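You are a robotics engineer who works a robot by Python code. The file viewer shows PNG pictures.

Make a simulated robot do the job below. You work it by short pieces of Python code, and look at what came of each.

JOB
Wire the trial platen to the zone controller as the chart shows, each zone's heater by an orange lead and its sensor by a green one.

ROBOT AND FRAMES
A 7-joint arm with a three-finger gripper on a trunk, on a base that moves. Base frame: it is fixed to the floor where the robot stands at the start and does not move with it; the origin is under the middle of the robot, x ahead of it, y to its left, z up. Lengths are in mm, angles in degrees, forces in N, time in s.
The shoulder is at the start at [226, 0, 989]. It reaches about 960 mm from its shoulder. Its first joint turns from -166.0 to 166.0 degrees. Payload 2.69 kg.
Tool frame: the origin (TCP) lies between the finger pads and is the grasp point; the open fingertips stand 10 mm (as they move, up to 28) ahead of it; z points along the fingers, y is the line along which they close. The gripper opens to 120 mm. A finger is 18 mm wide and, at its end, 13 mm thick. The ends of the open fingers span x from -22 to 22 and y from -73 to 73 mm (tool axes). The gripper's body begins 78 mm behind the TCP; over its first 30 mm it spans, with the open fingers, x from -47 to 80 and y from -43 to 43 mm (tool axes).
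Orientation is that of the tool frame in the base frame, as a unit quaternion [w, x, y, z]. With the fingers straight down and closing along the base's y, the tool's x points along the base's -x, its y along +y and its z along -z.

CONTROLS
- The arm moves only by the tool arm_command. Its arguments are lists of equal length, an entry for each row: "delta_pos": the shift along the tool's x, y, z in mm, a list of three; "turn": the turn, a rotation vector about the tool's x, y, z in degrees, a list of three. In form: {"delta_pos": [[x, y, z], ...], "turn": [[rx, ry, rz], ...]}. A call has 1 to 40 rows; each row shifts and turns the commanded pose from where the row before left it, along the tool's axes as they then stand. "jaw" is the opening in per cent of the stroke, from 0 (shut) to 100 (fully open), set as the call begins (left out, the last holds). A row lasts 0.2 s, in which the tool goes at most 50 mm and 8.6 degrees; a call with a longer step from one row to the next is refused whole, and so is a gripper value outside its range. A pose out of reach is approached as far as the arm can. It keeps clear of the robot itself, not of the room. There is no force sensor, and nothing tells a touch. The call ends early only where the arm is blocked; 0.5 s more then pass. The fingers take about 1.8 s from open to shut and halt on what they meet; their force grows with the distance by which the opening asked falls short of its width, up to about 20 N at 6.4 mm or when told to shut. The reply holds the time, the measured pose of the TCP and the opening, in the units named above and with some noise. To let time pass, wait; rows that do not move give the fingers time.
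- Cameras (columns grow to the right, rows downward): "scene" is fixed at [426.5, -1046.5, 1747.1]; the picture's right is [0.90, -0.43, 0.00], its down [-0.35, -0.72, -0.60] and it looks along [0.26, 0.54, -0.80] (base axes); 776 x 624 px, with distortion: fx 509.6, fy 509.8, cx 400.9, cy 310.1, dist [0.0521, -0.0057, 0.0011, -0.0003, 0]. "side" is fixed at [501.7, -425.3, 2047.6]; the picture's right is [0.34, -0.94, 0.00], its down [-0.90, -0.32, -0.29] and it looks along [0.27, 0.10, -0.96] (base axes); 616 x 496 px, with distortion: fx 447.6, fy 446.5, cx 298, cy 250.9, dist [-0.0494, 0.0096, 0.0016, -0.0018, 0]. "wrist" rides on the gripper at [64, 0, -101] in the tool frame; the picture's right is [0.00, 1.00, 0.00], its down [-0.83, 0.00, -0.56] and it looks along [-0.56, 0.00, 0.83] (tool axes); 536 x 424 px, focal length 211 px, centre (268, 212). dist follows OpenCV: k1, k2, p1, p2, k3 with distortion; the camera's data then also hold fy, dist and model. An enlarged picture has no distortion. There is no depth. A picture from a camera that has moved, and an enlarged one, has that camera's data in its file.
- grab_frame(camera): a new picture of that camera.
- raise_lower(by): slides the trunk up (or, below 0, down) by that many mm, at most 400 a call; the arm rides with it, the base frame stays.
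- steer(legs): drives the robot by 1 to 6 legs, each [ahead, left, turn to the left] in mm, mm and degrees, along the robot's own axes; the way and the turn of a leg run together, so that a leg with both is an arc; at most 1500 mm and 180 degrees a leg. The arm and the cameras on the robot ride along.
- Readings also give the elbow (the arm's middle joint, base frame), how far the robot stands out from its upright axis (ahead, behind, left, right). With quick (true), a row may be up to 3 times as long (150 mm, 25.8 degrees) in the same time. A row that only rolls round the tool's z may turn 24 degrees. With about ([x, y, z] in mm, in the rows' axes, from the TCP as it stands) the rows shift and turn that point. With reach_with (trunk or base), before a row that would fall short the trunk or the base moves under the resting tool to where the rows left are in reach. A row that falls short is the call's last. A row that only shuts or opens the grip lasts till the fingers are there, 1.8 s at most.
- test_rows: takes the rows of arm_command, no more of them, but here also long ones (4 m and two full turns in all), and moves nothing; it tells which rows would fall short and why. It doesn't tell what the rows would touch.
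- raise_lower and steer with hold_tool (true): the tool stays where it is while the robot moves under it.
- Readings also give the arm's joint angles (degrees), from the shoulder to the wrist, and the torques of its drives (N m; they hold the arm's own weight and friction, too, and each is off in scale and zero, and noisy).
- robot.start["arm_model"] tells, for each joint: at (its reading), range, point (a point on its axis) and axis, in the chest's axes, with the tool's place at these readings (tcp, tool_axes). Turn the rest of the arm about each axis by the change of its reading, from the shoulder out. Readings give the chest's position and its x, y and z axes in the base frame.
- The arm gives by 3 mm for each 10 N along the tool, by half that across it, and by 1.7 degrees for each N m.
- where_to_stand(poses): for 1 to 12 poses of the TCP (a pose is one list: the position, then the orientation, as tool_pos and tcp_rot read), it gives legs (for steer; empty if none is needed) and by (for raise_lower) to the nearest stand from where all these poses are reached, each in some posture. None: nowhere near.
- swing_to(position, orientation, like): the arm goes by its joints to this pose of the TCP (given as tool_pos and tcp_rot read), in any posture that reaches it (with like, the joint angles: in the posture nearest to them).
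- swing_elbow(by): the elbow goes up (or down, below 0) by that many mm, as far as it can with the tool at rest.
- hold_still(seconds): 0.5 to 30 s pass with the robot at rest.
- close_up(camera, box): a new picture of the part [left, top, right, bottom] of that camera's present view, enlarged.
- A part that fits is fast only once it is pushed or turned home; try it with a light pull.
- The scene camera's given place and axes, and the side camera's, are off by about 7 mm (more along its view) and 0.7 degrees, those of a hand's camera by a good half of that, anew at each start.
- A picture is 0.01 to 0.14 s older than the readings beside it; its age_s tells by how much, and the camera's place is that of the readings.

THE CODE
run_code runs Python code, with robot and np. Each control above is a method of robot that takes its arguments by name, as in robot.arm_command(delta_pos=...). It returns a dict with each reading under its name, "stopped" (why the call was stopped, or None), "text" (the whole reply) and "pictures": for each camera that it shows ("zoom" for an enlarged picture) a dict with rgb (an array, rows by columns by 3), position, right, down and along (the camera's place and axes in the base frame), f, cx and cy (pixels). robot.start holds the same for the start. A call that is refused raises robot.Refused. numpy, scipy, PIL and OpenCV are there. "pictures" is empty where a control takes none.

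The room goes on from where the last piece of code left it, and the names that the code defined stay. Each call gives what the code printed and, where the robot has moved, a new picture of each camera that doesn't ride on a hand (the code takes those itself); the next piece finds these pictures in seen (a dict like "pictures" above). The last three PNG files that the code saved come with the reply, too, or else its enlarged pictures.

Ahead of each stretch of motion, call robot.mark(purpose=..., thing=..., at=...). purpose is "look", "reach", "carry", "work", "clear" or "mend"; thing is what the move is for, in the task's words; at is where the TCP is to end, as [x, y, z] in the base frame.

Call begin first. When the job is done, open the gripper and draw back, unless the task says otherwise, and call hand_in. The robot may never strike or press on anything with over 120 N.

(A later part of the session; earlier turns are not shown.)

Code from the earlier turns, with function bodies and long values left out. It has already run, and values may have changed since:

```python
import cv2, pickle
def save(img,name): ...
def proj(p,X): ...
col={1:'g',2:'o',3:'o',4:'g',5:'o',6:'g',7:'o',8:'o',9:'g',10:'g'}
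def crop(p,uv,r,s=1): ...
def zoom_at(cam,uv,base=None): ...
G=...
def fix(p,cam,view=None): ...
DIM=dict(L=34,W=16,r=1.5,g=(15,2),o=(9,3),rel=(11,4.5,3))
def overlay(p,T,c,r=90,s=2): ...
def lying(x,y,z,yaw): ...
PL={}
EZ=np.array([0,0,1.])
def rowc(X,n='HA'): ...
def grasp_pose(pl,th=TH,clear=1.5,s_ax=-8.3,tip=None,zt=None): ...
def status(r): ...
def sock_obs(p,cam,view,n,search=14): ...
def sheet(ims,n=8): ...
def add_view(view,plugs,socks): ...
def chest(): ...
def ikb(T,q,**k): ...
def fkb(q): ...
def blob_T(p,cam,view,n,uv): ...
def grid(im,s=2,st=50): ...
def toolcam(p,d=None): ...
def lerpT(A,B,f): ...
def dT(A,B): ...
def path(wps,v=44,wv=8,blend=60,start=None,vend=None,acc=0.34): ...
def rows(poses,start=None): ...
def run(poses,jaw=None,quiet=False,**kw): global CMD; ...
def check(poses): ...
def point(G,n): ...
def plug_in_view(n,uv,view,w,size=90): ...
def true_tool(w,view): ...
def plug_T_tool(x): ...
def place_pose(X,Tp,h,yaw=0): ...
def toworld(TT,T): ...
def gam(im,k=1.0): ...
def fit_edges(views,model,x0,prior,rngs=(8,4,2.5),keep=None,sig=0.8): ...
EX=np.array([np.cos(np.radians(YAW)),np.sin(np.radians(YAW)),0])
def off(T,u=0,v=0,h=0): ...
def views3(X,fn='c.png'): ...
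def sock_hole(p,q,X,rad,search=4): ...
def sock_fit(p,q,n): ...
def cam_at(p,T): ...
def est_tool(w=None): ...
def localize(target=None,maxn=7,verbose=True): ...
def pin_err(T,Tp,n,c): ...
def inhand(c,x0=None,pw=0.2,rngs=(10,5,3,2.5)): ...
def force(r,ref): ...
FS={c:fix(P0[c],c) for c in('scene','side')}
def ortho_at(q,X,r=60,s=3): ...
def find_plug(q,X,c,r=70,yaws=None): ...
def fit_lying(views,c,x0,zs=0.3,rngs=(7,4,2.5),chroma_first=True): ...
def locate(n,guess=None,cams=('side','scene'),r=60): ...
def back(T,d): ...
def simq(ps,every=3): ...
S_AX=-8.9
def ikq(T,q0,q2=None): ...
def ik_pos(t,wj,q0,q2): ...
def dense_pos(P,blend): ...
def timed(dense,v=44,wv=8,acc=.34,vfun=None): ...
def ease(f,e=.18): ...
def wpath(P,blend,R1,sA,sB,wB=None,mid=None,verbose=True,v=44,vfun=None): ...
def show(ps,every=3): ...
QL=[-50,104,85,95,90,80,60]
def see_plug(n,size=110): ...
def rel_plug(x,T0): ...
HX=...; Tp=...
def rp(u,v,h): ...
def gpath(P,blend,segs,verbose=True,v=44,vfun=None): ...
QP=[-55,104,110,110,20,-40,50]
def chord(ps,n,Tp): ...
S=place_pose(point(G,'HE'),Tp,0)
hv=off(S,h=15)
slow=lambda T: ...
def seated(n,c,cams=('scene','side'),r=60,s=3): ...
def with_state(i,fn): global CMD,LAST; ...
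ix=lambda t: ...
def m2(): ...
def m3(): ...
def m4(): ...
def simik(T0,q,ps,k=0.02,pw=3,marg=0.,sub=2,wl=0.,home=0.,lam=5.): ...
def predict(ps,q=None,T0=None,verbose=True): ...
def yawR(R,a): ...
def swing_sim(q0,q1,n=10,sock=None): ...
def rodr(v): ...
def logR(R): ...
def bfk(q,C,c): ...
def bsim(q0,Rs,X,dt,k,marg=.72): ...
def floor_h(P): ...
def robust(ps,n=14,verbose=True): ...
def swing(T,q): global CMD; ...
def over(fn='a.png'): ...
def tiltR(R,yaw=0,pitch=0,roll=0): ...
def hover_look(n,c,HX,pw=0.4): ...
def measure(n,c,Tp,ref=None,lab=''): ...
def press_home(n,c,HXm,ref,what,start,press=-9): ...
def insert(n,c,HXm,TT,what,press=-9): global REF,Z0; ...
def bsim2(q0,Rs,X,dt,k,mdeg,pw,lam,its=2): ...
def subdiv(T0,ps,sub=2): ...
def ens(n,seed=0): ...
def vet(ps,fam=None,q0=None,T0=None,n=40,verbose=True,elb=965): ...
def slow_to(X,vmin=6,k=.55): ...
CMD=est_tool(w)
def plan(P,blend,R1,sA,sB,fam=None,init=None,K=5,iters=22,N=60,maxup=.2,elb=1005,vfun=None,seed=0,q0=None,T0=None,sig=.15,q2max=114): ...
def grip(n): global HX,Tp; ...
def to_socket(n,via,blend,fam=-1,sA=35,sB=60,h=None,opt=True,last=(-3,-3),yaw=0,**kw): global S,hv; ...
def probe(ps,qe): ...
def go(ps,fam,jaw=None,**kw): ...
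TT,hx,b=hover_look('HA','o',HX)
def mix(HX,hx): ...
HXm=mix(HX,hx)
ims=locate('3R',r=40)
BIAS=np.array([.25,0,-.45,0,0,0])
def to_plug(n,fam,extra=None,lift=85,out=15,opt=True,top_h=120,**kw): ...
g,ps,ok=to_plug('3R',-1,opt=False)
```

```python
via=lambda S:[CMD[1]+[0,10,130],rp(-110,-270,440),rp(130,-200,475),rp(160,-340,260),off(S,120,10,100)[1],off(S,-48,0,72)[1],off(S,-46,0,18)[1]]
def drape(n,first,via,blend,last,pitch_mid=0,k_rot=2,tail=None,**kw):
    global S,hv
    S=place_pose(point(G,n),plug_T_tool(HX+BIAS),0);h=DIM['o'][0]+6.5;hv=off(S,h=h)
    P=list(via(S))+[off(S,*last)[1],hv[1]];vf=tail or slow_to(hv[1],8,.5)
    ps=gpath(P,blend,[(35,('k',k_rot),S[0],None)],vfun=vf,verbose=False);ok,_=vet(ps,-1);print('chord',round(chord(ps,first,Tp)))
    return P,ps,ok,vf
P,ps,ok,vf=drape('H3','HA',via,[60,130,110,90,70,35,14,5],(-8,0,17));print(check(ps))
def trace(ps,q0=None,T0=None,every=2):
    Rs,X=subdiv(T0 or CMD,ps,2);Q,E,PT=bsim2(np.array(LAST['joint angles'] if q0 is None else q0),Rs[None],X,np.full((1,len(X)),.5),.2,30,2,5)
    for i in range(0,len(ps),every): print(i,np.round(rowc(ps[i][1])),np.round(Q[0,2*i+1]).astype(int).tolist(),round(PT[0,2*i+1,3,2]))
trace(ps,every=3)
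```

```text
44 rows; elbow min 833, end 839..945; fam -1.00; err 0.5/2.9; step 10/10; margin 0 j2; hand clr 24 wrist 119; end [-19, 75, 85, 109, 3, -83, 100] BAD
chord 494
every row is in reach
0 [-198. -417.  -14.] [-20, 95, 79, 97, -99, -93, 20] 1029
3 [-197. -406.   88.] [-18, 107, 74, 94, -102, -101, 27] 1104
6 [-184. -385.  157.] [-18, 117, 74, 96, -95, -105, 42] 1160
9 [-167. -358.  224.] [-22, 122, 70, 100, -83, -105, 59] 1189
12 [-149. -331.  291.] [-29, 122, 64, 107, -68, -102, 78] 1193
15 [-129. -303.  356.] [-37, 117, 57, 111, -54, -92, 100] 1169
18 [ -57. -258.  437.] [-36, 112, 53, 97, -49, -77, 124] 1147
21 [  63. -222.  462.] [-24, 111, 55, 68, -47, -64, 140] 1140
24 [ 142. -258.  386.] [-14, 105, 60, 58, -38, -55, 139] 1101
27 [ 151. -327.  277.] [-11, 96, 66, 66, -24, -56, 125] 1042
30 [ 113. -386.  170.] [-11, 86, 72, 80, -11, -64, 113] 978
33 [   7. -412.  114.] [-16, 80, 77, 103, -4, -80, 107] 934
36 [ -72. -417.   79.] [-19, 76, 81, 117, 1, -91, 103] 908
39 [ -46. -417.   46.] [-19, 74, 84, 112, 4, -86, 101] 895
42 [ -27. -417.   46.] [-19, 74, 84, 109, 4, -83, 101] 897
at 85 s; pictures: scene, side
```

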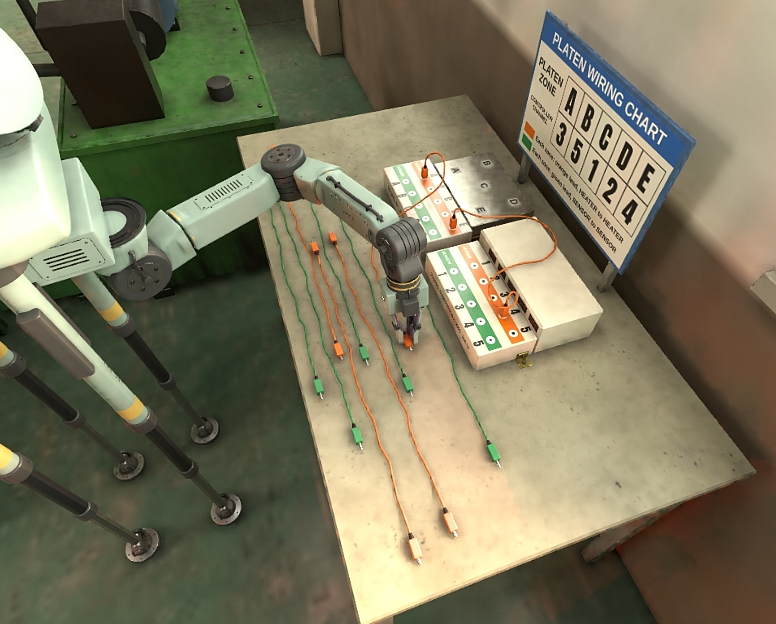

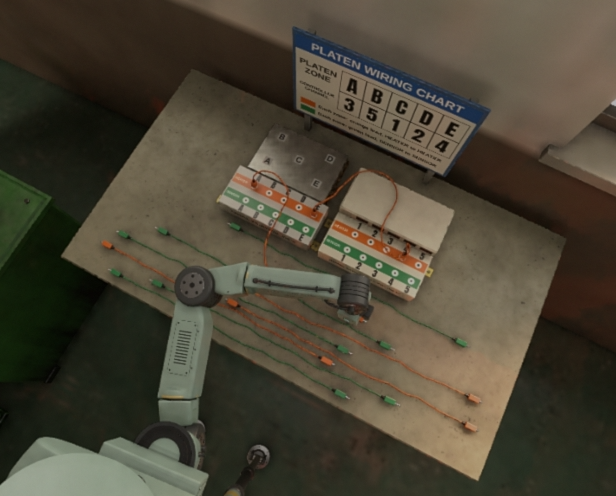

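```python
via=lambda S:[CMD[1]+[0,10,130],rp(-110,-280,455),rp(135,-205,495),rp(160,-340,260),off(S,120,10,100)[1],off(S,-48,0,72)[1],off(S,-46,0,18)[1]]
BL=[60,130,100,90,70,35,14,5]
P,ps0,ok,vf=drape('H3','HA',via,BL,(-8,0,17),k_rot=1)
ps=plan(P,BL,S[0],35,190,-1,init=ps0,K=7,vfun=vf,iters=35,N=80,elb=1000,maxup=.25,q2max=116,sig=.2);vet(ps,-1);print(check(ps),chord(ps,'HA',Tp));trace(ps,every=3);show(ps)
```

```text
52 rows; elbow min 826, end 832..948; fam -1.00; err 0.7/2.7; step 11/11; margin 0 j2; hand clr 24 wrist 119; end [-18, 74, 84, 109, 4, -82, 102] BAD
chord 516
plan cost 115.1 -> 23.5 offsets [[-18, -29, 7], [-42, -40, 16], [-49, -47, -7], [-55, -27, -10], [-45, -22, -15], [-38, -7, 3], [-33, -11, 4]]
43 rows; elbow min 963, end 964..1075; fam -1.00; err 1.2/1.3; step 14/14; margin 9 j2; hand clr 24 wrist 119; end [-18, 97, 100, 109, -10, -81, 78] BAD
every row is in reach 505.93014360293483
0 [-198. -417.  -14.] [-20, 95, 79, 97, -99, -93, 20] 1029
3 [-195. -404.  103.] [-22, 105, 70, 97, -103, -96, 21] 1096
6 [-176. -374.  194.] [-30, 111, 62, 106, -90, -92, 20] 1133
9 [-154. -344.  278.] [-36, 110, 54, 112, -73, -88, 12] 1132
12 [-128. -309.  372.] [-40, 107, 49, 112, -58, -78, 23] 1119
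15 [ -64. -270.  448.] [-40, 105, 47, 97, -61, -60, 52] 1107
18 [  55. -230.  481.] [-26, 111, 48, 60, -74, -56, 90] 1140
21 [ 143. -249.  419.] [-12, 113, 60, 41, -62, -53, 101] 1144
24 [ 153. -313.  307.] [-11, 106, 75, 60, -34, -57, 73] 1096
27 [ 141. -357.  226.] [-12, 102, 86, 72, -18, -57, 72] 1065
30 [  92. -398.  146.] [-14, 103, 95, 85, -19, -63, 84] 1067
33 [ -21. -414.  110.] [-19, 103, 95, 108, -17, -79, 82] 1069
36 [ -71. -417.   57.] [-19, 99, 100, 117, -12, -88, 77] 1042
39 [ -38. -417.   46.] [-18, 98, 101, 111, -10, -83, 78] 1033
42 [ -25. -417.   46.] [-17, 98, 101, 109, -10, -81, 78] 1031
0 [-198. -417.  -14.] z [-0.02, -0.14, -0.99] x [0.16, 0.98, -0.14]
3 [-195. -404.  103.] z [0.12, -0.16, -0.98] x [0.19, 0.97, -0.14]
6 [-176. -374.  194.] z [0.5, -0.23, -0.83] x [0.23, 0.96, -0.12]
9 [-154. -344.  278.] z [0.78, -0.28, -0.56] x [0.17, 0.95, -0.25]
12 [-128. -309.  372.] z [0.91, -0.34, -0.24] x [0.3, 0.94, -0.18]
15 [ -64. -270.  448.] z [0.88, -0.46, -0.08] x [0.47, 0.88, 0.04]
18 [  55. -230.  481.] z [0.86, -0.48, -0.16] x [0.51, 0.84, 0.18]
21 [ 143. -249.  419.] z [0.93, -0.28, -0.25] x [0.37, 0.81, 0.46]
24 [ 153. -313.  307.] z [0.98, -0.06, -0.18] x [0.16, 0.75, 0.64]
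27 [ 141. -357.  226.] z [1.0, -0.08, -0.05] x [0.08, 0.46, 0.88]
30 [  92. -398.  146.] z [0.99, -0.13, -0.11] x [0.12, 0.07, 0.99]
33 [ -21. -414.  110.] z [0.98, -0.13, -0.13] x [0.13, -0.01, 0.99]
36 [ -71. -417.   57.] z [0.98, -0.13, -0.13] x [0.13, -0.01, 0.99]
39 [ -38. -417.   46.] z [0.98, -0.13, -0.13] x [0.13, -0.01, 0.99]
42 [ -25. -417.   46.] z [0.98, -0.13, -0.13] x [0.13, -0.01, 0.99]
at 85 s; pictures: scene, side
```

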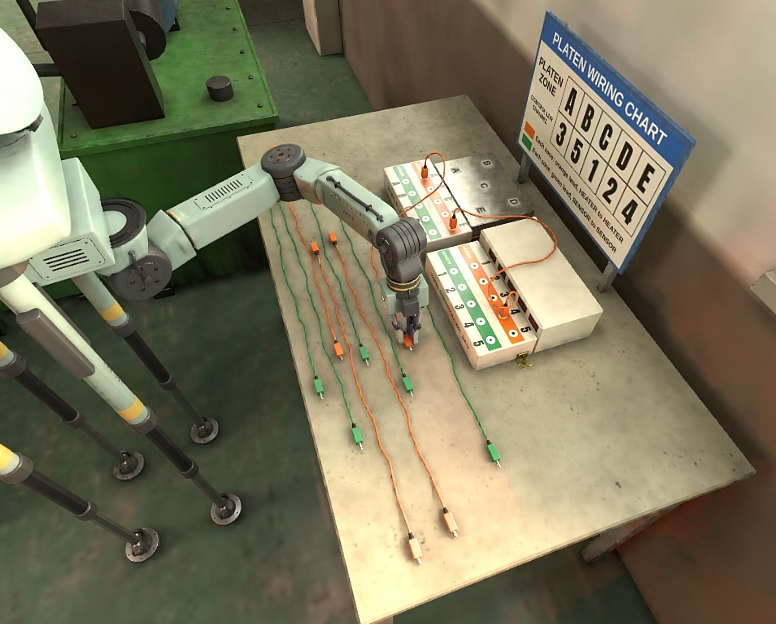

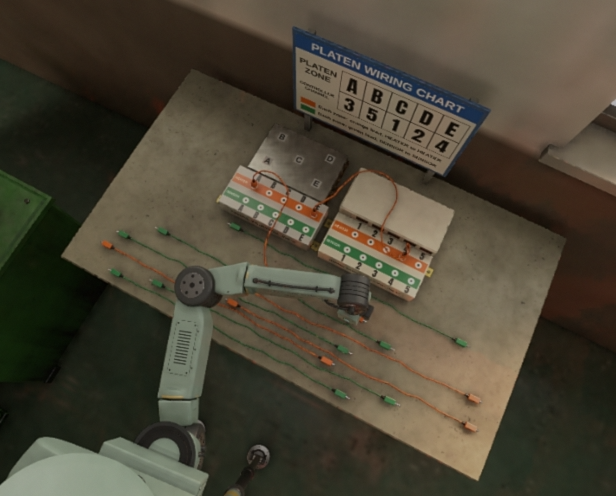

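```python
def split(ps,k,vf=None):
    return timed([CMD]+ps[:k+1]),timed(ps[k:],vfun=vf)
pa,pb=split(ps,30,vf)
robot.mark(purpose='carry',thing='orange lead to controller channel 3 heater socket, laid behind the sockets',at=S[1].tolist())
r=go(pa,-1);over();vet(pb,-1)
```

```text
t 92.7 pos [1009.2, -525.4, 1021.3] w 13.9 q [-13, 107, 100, 85, -22, -62, 79] elbow [622, -171, 1085] chest z 987.1 stop None
   meas-cmd [ 0.4 -3.2 -2.5] rot(tool) [-0.11, -0.29, -0.14]
14 rows; elbow min 992, end 992..1065; fam -1.00; err 0.2/0.4; step 7/7; margin 14 j2; hand clr 24 wrist 119; end [-17, 99, 102, 109, -11, -81, 77] OK
at 93 s; pictures: scene, side, a.png
```

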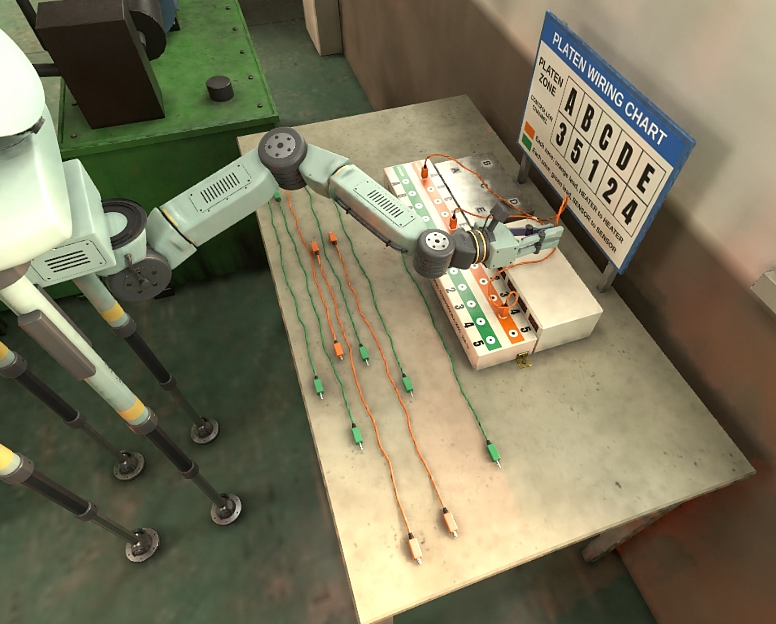

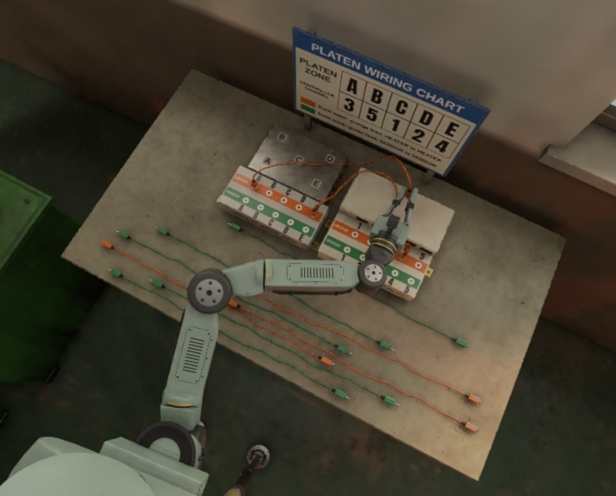

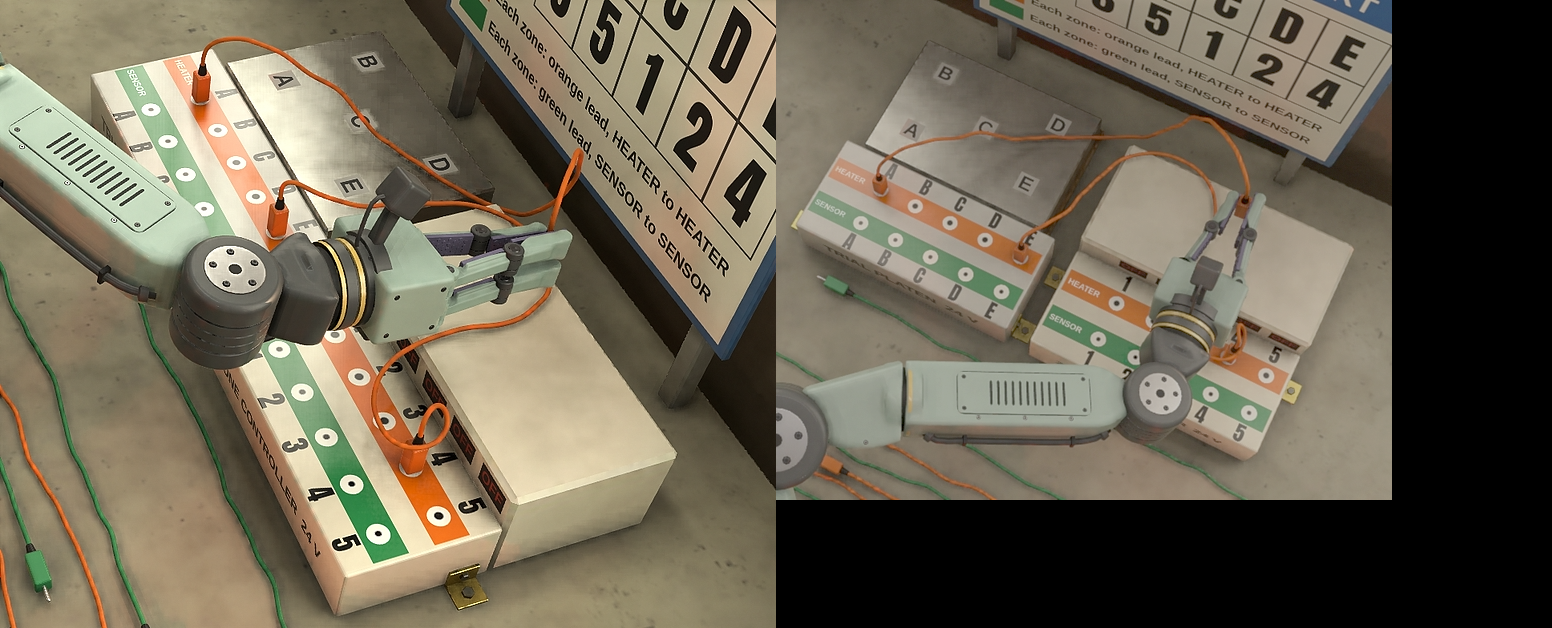

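```python
r=go(pb+[hv,hv],-1);TT,hx,b=hover_look('H3','o',HX)
```

```text
t 96.0 pos [889.0, -525.7, 922.4] w 13.9 q [-17, 102, 103, 109, -13, -81, 74] elbow [624, -146, 1052] chest z 985.9 stop None
   meas-cmd [-1.1 -0.6 -0.9] rot(tool) [-0.04, -0.27, -0.09]
sockets [('S3', 90), ('H3', 64), ('H2', 45), ('S1', 90), ('H1', 88), ('S5', 91), ('H5', 87)] max res 0.3 shift [-0.89, 0.02, -1.2, -0.01, 0.02, 0.0]
in hand [-2.85, -0.1, 1.48, -0.02, -0.2, 0.22] 0.35 46
tip (grasp fit) [-1.32, 0.16, 4.15] tip (new fit) [-0.82, 0.05, 3.84] tool-cmd [-1.6  0.4 -2. ]
at 96 s; pictures: scene, side, a.png
```

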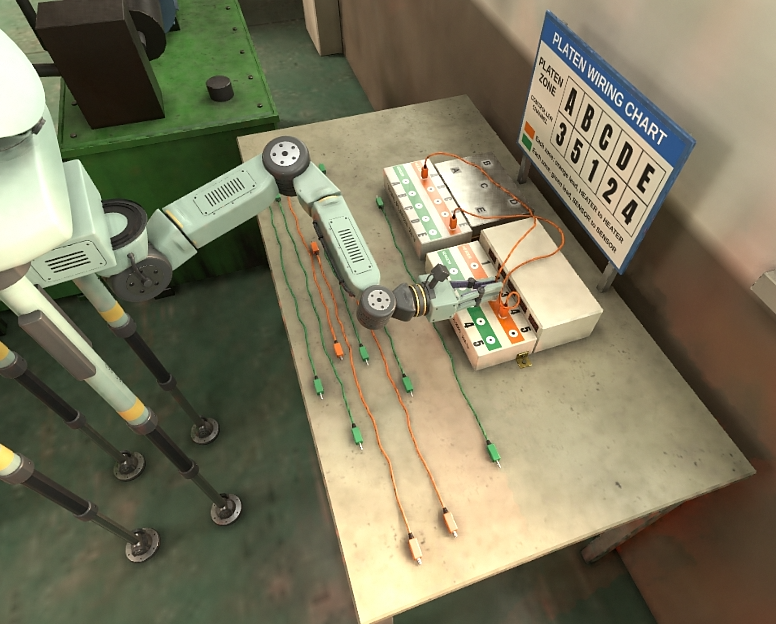

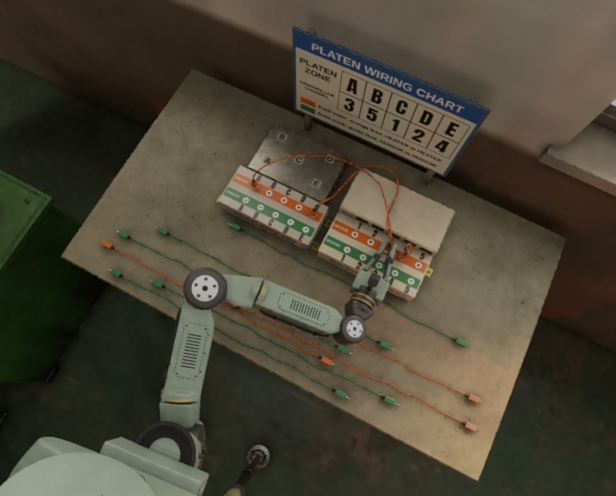

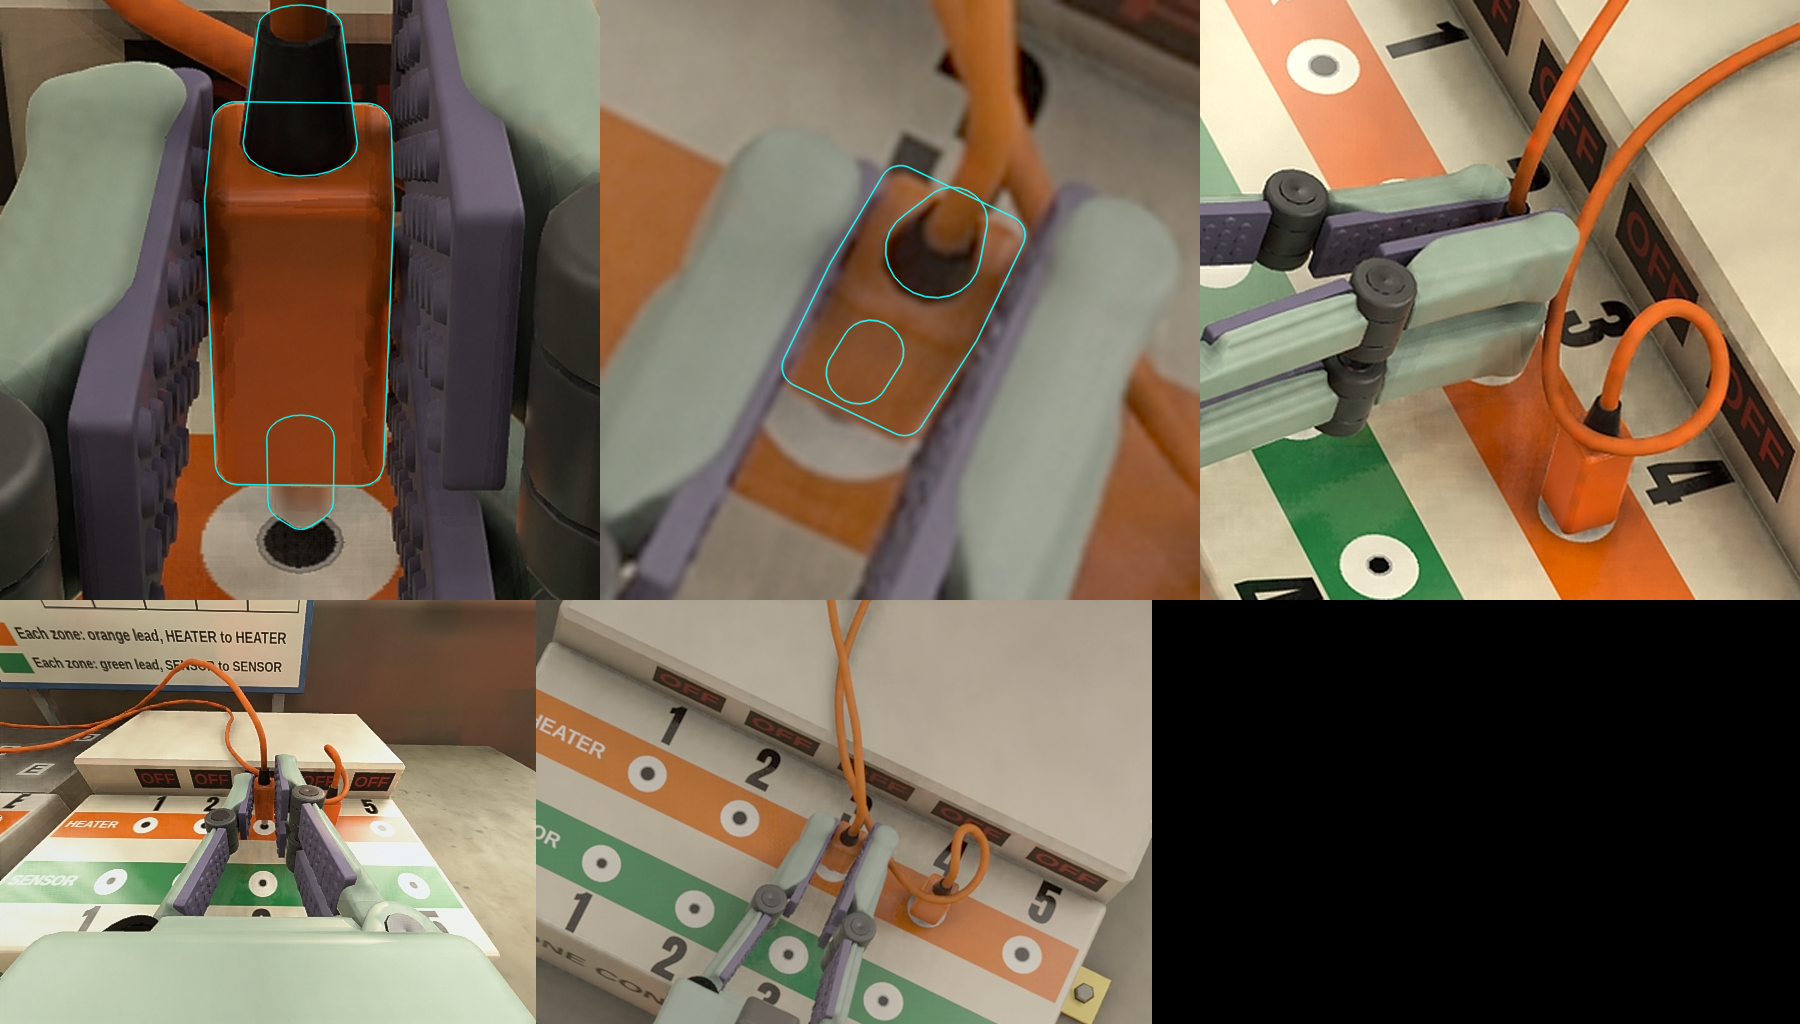

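```python
HXm=mix(HX,hx);ok=insert('H3','o',HXm,TT,'orange plug in heater socket 3')
ims=locate('5L',r=36,cams=('scene',))+locate('8L',r=36)+locate('7L',r=36,cams=('scene',));save(sheet(ims),'b.png')
```

```text
entered tip [0.71, -0.06, -3.22] face [0.68, -0.05, 6.78] n 6 F [-0.4  2.5  3.6]
in hand [-2.3, -0.1, 0.27, -0.03, -0.26, 0.44] 0.23 49
pressed tip [0.8, -0.01, -10.19] face [0.65, 0.01, -0.19] n 7 F [-2.8  4.  13.3]
pulled tip [0.7, 0.03, -9.96] face [0.71, 0.02, 0.04] n 7 F [ 0.7  2.9 -1.2]
HOLDS
5L score 0.57 [653.1, -178.3, 824.6, 77.5] row [-307.3 -105.6] 0.5 53
8L score 1.41 [676.5, 234.1, 824.6, 80.2] row [-340.3  306.2] 0.37 71
7L score 1.23 [641.2, -174.1, 824.6, 82.0] row [-319.6 -103.1] 0.12 73
at 99 s; pictures: scene, side, b.png
```

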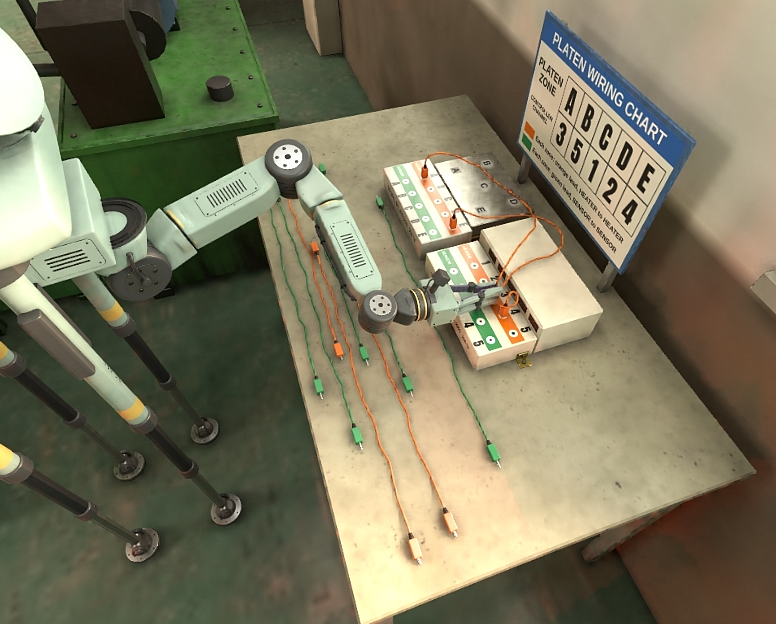

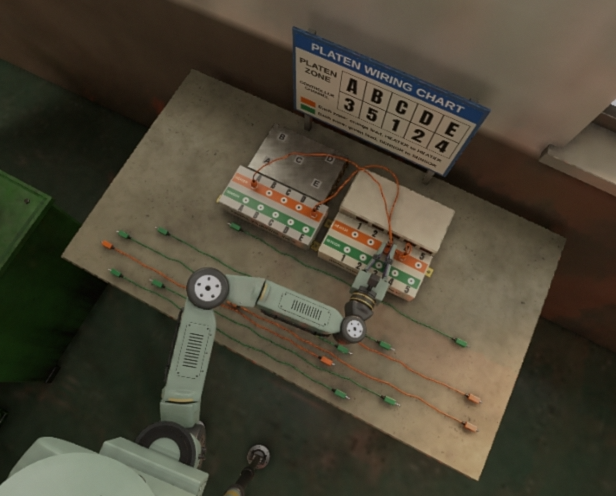

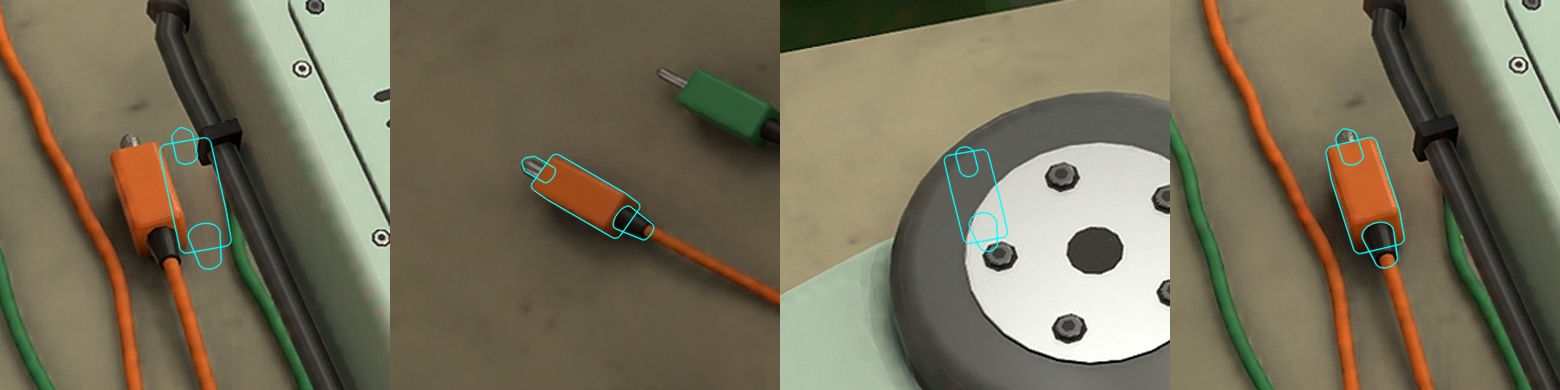

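```python
PL['5L']=np.array([692.8,-162.5,G['zp'][0],83.6]);PL['8L']=np.r_[G['8L'],G['zp'][0],81.9]
def locate(n,guess=None,cams=('side','scene'),r=40,minscore=1.05):
    c=col[int(n[:-1])];X=np.r_[(PL[n][:2] if guess is None else guess[:2]),G['zp'][0]]
    vs=[fix(zoom_at(cam,proj(FS[cam],X)[0]),cam) for cam in cams];bs=[find_plug(v,X,c,r) for v in vs]
    bi=int(np.argmax([b[0] for b in bs]));b=bs[bi]
    if b[0]<minscore: print(n,'not seen well',[round(float(b[0]),2) for b in bs]);return [crop(v,proj(v,X)[0],130,1.5) for v in vs]
    use=[v for v,bb in zip(vs,bs) if bb[0]>.9 and np.hypot(bb[1]-b[1],bb[2]-b[2])<5]
    x,e,k=fit_lying(use,c,[b[1],b[2],G['zp'][0],b[3]])
    print(n,'scores',[round(float(b[0]),2) for b in bs],np.round(x,1).tolist(),'row',rowc(x[:3])[:2],'moved',np.round(x[:2]-PL[n][:2],1),round(e,2),k)
    PL[n]=x;return [overlay(v,lying(*x),c,130,1.5) for v in vs]
RAY=np.array([-.49,0,.87]);BIAS=np.zeros(6)
def grip(n):
    global HX,Tp,HX0
    c=col[int(n[:-1])];x,T0,im,w=see_plug(n,90);hx=rel_plug(x,T0);print('rel',np.round(hx,2).tolist())
    if not(abs(hx[1])<2.8 and -1.6<hx[0]<1.0 and -1.5<hx[2]<1.6 and abs(hx[5])<5):
        if abs(hx[1])>6 or abs(hx[0])>8 or abs(hx[2])>6 or abs(hx[5])>14: save(sheet([im,w['rgb']]),'a.png');raise RuntimeError('plug not where expected')
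        d=np.array([hx[0]+.2,hx[1],hx[2]]);Rn=yawR(CMD[0],-hx[5]) if abs(hx[5])>3 else CMD[0];print('correct',d)
        T=(Rn,CMD[1]+CMD[0]@d);run([lerpT(CMD,T,.7),T,T],quiet=True)
        x,T0,im,w=see_plug(n,90);hx=rel_plug(x,T0);print('rel',np.round(hx,2).tolist())
    r=run([CMD],jaw=0)
    HX0,Tp,im2,p=inhand(c,[hx[0]-1,-.1,hx[2]+.7,0,hx[4],0]);save(sheet([im,im2,cv2.resize(w['rgb'],None,fx=1.2,fy=1.2)]),'a.png')
    HX=HX0.copy();dz=np.clip(((hx[2]+.15)+(HX0[2]-.7))/2,HX0[2]-1.3,HX0[2]+.2)-HX0[2];HX[:3]+=RAY*dz/.87;Tp=plug_T_tool(HX);print('HX',np.round(HX,2).tolist())
    if not 12.5<r['gripper_width']<15.5: raise RuntimeError('odd width')
S_AX=-8.6
locate('8L');g,ps,ok=to_plug('8L',1,top_h=115,iters=28);print(check(ps));trace(ps,every=4)
```

```text
8L scores [1.41, 0.36] [676.4, 234.1, 824.6, 80.5] row [-340.4  306.2] moved [ 0.2 -0.1] 0.34 66
32 rows; elbow min 1034, end 1058..1121; fam 1.00; err 0.9/1.1; step 11/12; margin 1 j2; hand clr 13 wrist 109; end [-90, 107, 95, 87, 80, 85, 103] OK
plan cost 24.6 -> 15.9 offsets [[-10, -29, -26], [-10, -22, -30], [-15, -14, -27], [-15, -7, -19], [-16, -3, -11]]
31 rows; elbow min 995, end 1058..1089; fam 1.00; err 1.3/1.7; step 15/16; margin 9 j2; hand clr 13 wrist 109; end [-90, 104, 91, 87, 84, 88, 102] OK
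every row is in reach
0 [ -24. -417.   33.] [-16, 100, 105, 108, -11, -81, 73] 1045
4 [-106. -387.  114.] [-30, 107, 96, 129, -9, -80, 76] 1091
8 [-143. -296.  136.] [-63, 99, 97, 134, 34, -36, 70] 1043
12 [-189. -163.  124.] [-87, 98, 82, 127, 44, 20, 64] 1045
16 [-245.    1.  110.] [-93, 103, 76, 107, 41, 65, 79] 1078
20 [-301.  161.   96.] [-91, 110, 80, 87, 53, 90, 96] 1119
24 [-340.  283.   40.] [-90, 111, 88, 85, 77, 92, 103] 1117
28 [-341.  293.  -19.] [-90, 105, 90, 87, 83, 89, 102] 1080
32 [-341.  294.  -29.] [-90, 103, 90, 87, 85, 89, 102] 1070
at 99 s; pictures: scene, side, 508_zoom.png, 509_zoom.png
```

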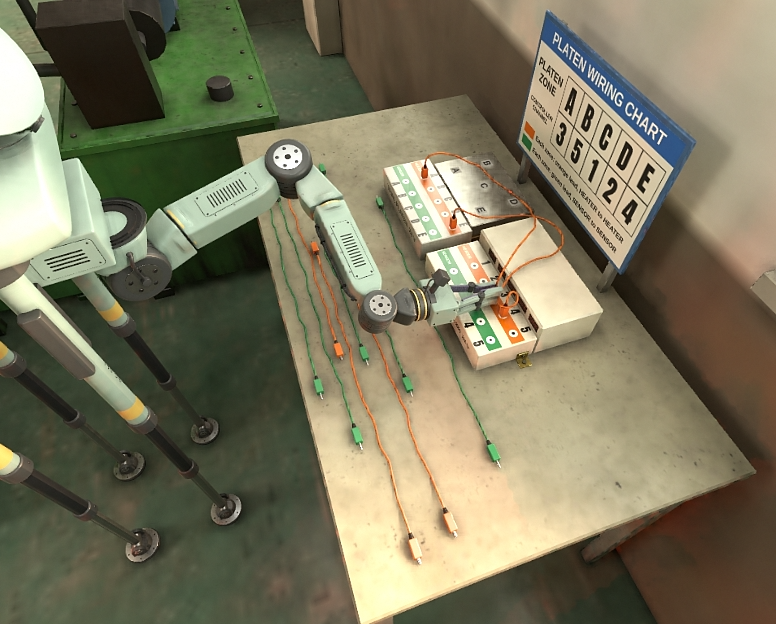

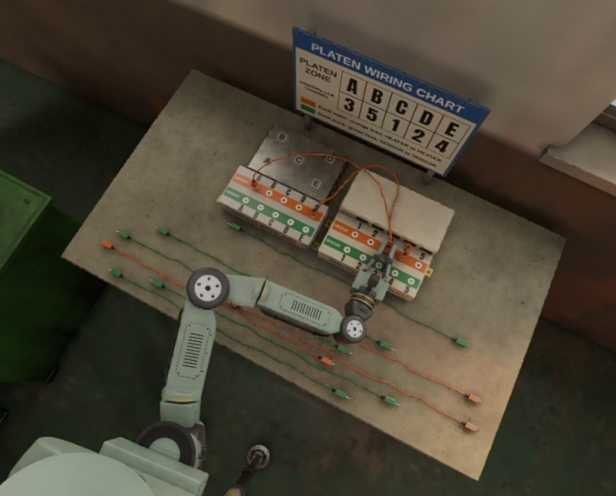

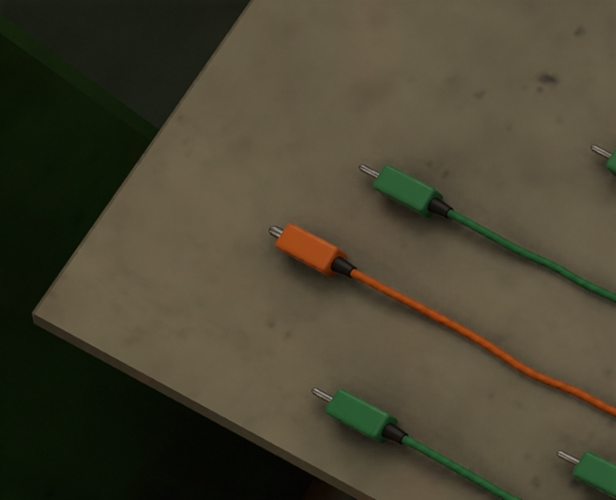

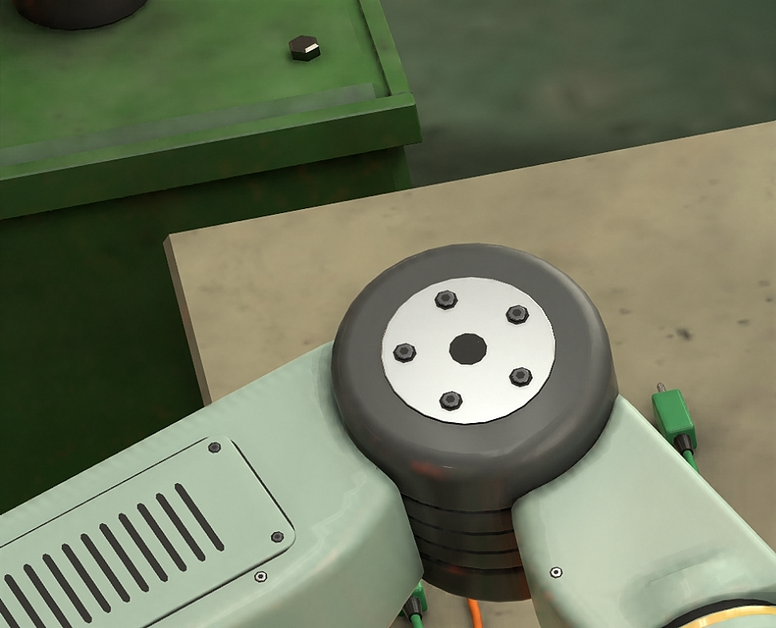

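```python
robot.mark(purpose='reach',thing='orange lead for zone B, platen end',at=g[1].tolist())
r=go(ps,1,jaw=25);grip('8L')
def to_socket(n,via,blend,fam=-1,sA=35,sB=60,h=None,opt=True,last=(-3,-3),yaw=0,**kw):
    global S,hv
    c='o' if n[0]=='H' else 'g';S=off(place_pose(point(G,n),plug_T_tool(HX),0,yaw),1.5,-.7,2);h=h or DIM[c][0]+4.5;hv=off(S,h=h)
    P=list(via(S))+[off(S,last[0],last[1],h+9)[1],hv[1]];bl=list(blend)+[8];vf=slow_to(hv[1],7,.6)
    f0=np.sign(LAST['joint angles'][5])
    ps=gpath(P,bl,[(sA,-sB,S[0],QP if f0!=fam else None)],vfun=vf,verbose=False);ok,_=vet(ps,fam)
    if opt or not ok or not check(ps).startswith('every'):
        ps=plan(P,bl,S[0],sA,sB,fam,init=ps,vfun=vf,**kw);ok,_=vet(ps,fam)
    ps=ps+[hv,hv];tx=check(ps);print(tx)
    return ps,ok and tx.startswith('every')
ps,ok=to_socket('HB',lambda S:[CMD[1]+[0,-10,130],rp(-230,60,200),off(S,-65,-40,75)[1]],[60,90,45],sB=75);show(ps,4)
```

```text
t 106.5 pos [672.2, 222.3, 852.4] w 25.3 q [-91, 106, 93, 87, 82, 86, 102] elbow [310, 134, 1086] chest z 989.2 stop None
   meas-cmd [-2.3  0.1  3.3] rot(tool) [-0.11, -0.21, -0.01]
8L seen [675.2, 233.0, 825.9, 82.0] vs fixed [-1.2, -1.1, 1.3, 1.4] 0.21 257 tool-cmd [-1.4  0.2  2.1]
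rel [1.14, -0.4, 0.14, -0.14, 0.1, -1.42]
correct [ 1.3 -0.4  0.1]
8L seen [675.2, 232.8, 825.9, 82.0] vs fixed [-1.2, -1.3, 1.3, 1.5] 0.24 257 tool-cmd [-1.4  1.3  2.4]
rel [1.04, -0.26, 0.08, -0.07, 0.1, -1.43]
t 108.0 pos [672.7, 220.9, 850.0] w 14.0 q [-90, 106, 93, 87, 82, 86, 102] elbow [311, 134, 1088] chest z 989.1 stop None
   meas-cmd [-1.9  0.   1.2] rot(tool) [-0.35, -0.27, 0.09]
in hand [-1.36, -0.1, 1.03, 0.0, 0.11, -0.05] 0.11 50
HX [-0.94, -0.1, 0.28, 0.0, 0.11, -0.05]
28 rows; elbow min 754, end 754..790; fam 1.00; err 1.2/3.6; step 20/25; margin 4 j5; hand clr 22 wrist 120; end [-63, 51, 67, 115, 159, 49, -31] BAD
plan cost 108.1 -> 17.3 offsets [[-24, -15, -23], [-20, -20, -27], [-15, -20, -25], [-8, -21, -13], [-6, -32, -1]]
30 rows; elbow min 1006, end 1012..1081; fam -1.00; err 1.5/1.8; step 16/16; margin 7 j2; hand clr 22 wrist 120; end [-67, 102, 103, 115, 3, -39, 73] OK
every row is in reach
0 [-340.  292.  -14.] z [0.02, 0.14, -0.99] x [-0.16, -0.98, -0.14]
4 [-334.  274.   88.] z [0.2, -0.21, -0.96] x [-0.27, -0.95, 0.16]
8 [-306.  215.  131.] z [0.34, -0.66, -0.67] x [-0.4, -0.75, 0.52]
12 [-244.   93.  180.] z [0.6, -0.71, -0.37] x [-0.18, -0.58, 0.8]
16 [-194.   23.  174.] z [0.88, -0.47, -0.04] x [-0.15, -0.36, 0.92]
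20 [-133.  -42.  135.] z [0.98, -0.2, 0.09] x [-0.11, -0.08, 0.99]
24 [-42. -61.  66.] z [0.98, -0.13, -0.14] x [0.14, -0.02, 0.99]
28 [-24. -50.  46.] z [0.98, -0.13, -0.14] x [0.14, -0.02, 0.99]
31 [-24. -49.  44.] z [0.98, -0.13, -0.14] x [0.14, -0.02, 0.99]
at 108 s; pictures: scene, side, a.png
```

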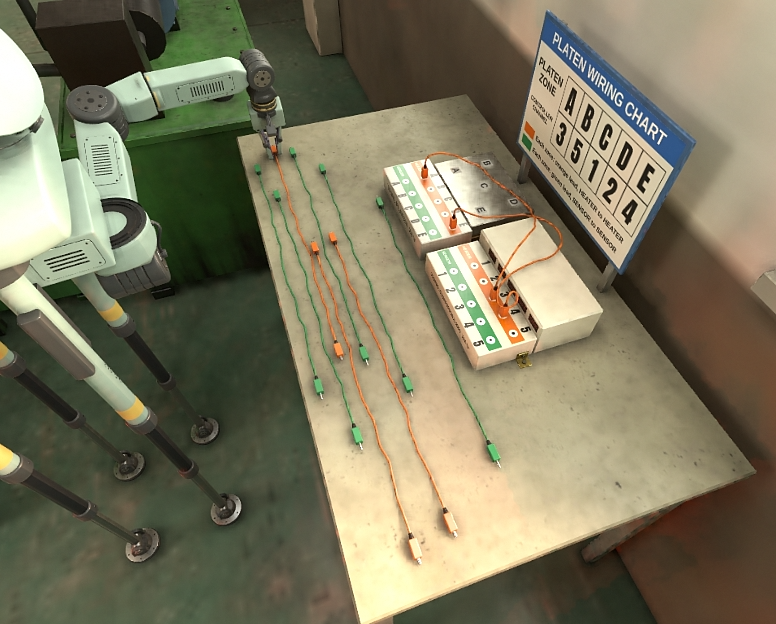

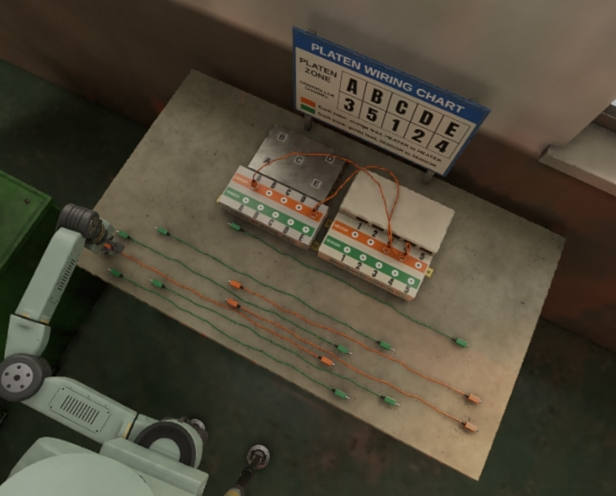

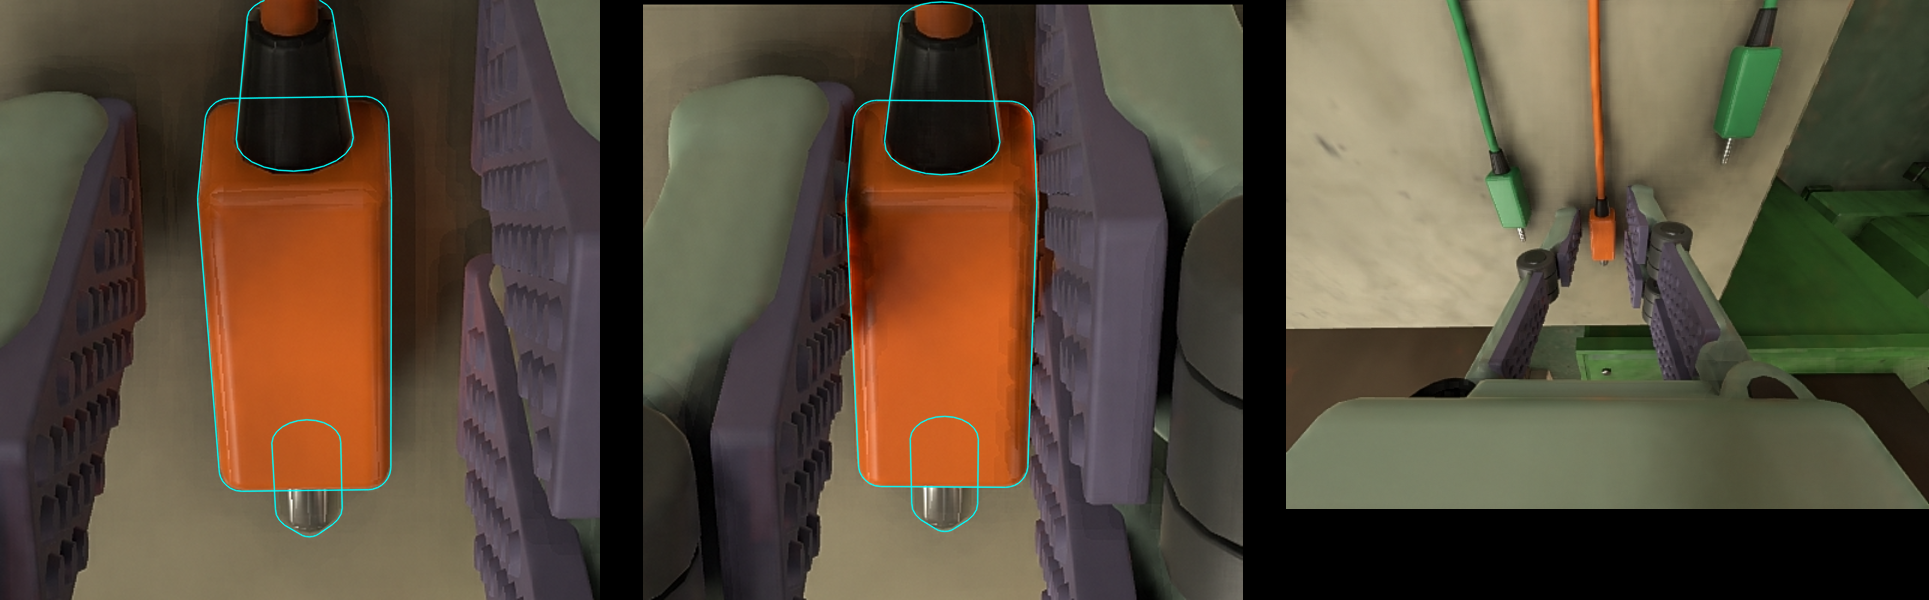

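```python
robot.mark(purpose='carry',thing='orange lead to platen zone B heater socket',at=S[1].tolist())
r=go(ps,-1)
def mix(HX,hx):
    m=HX.copy();m[5]=(HX[5]+hx[5])/2;n=np.array([.87,0,.49]);m[:3]+=n*((hx[:3]-HX[:3])@n);return m
def hover_look(n,c):
    TT,obs,ims,w=localize(n);hx,_,im,p=inhand(c,HX0,pw=.3);m=mix(HX,hx);Tp=plug_T_tool(m)
    tip,face=pin_err(TT,Tp,n,c);print('HXm',np.round(m,2).tolist(),'tip',np.round(tip,2).tolist(),'tool-cmd',np.round(TT[1]-CMD[1],1))
    X=point(G,n)+20*EZ;a=fix(zoom_at('scene',proj(FS['scene'],X)[0]),'scene');b=fix(zoom_at('side',proj(FS['side'],X)[0]),'side')
    Tw=toworld(TT,Tp);rs=lambda im,s:cv2.resize(im,None,fx=s,fy=s,interpolation=cv2.INTER_AREA)
    save(np.vstack([sheet([rs(im,.7),gam(overlay(b,Tw,c,60,3.5))[:420,:420],crop(a,proj(a,X)[0],210,1)]),np.pad(np.hstack([w['rgb'],gam(b['rgb'])[40:464]]),((0,0),(0,1260-536-b['rgb'].shape[1]),(0,0)))]),'a.png')
    return TT,m
TT,HXm=hover_look('HB','o')
```

```text
t 114.5 pos [940.8, -160.9, 919.9] w 14.0 q [-68, 101, 102, 116, 1, -38, 75] elbow [446, 99, 1050] chest z 987.5 stop None
   meas-cmd [-1.1 -0.  -2.2] rot(tool) [-0.21, -0.26, -0.04]
sockets [('HB', 35), ('SB', 82), ('HD', 88), ('SD', 84), ('SE', 87)] max res 0.5 shift [-1.58, 0.57, -0.86, -0.01, 0.03, -0.04]
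in hand [-1.62, -0.1, 1.57, -0.01, 0.14, 0.16] 0.32 46
HXm [-0.9, -0.1, 0.3, 0.0, 0.11, 0.05] tip [-0.46, -0.15, 3.3] tool-cmd [-1.8  0.9 -3.2]
at 115 s; pictures: scene, side, a.png
```

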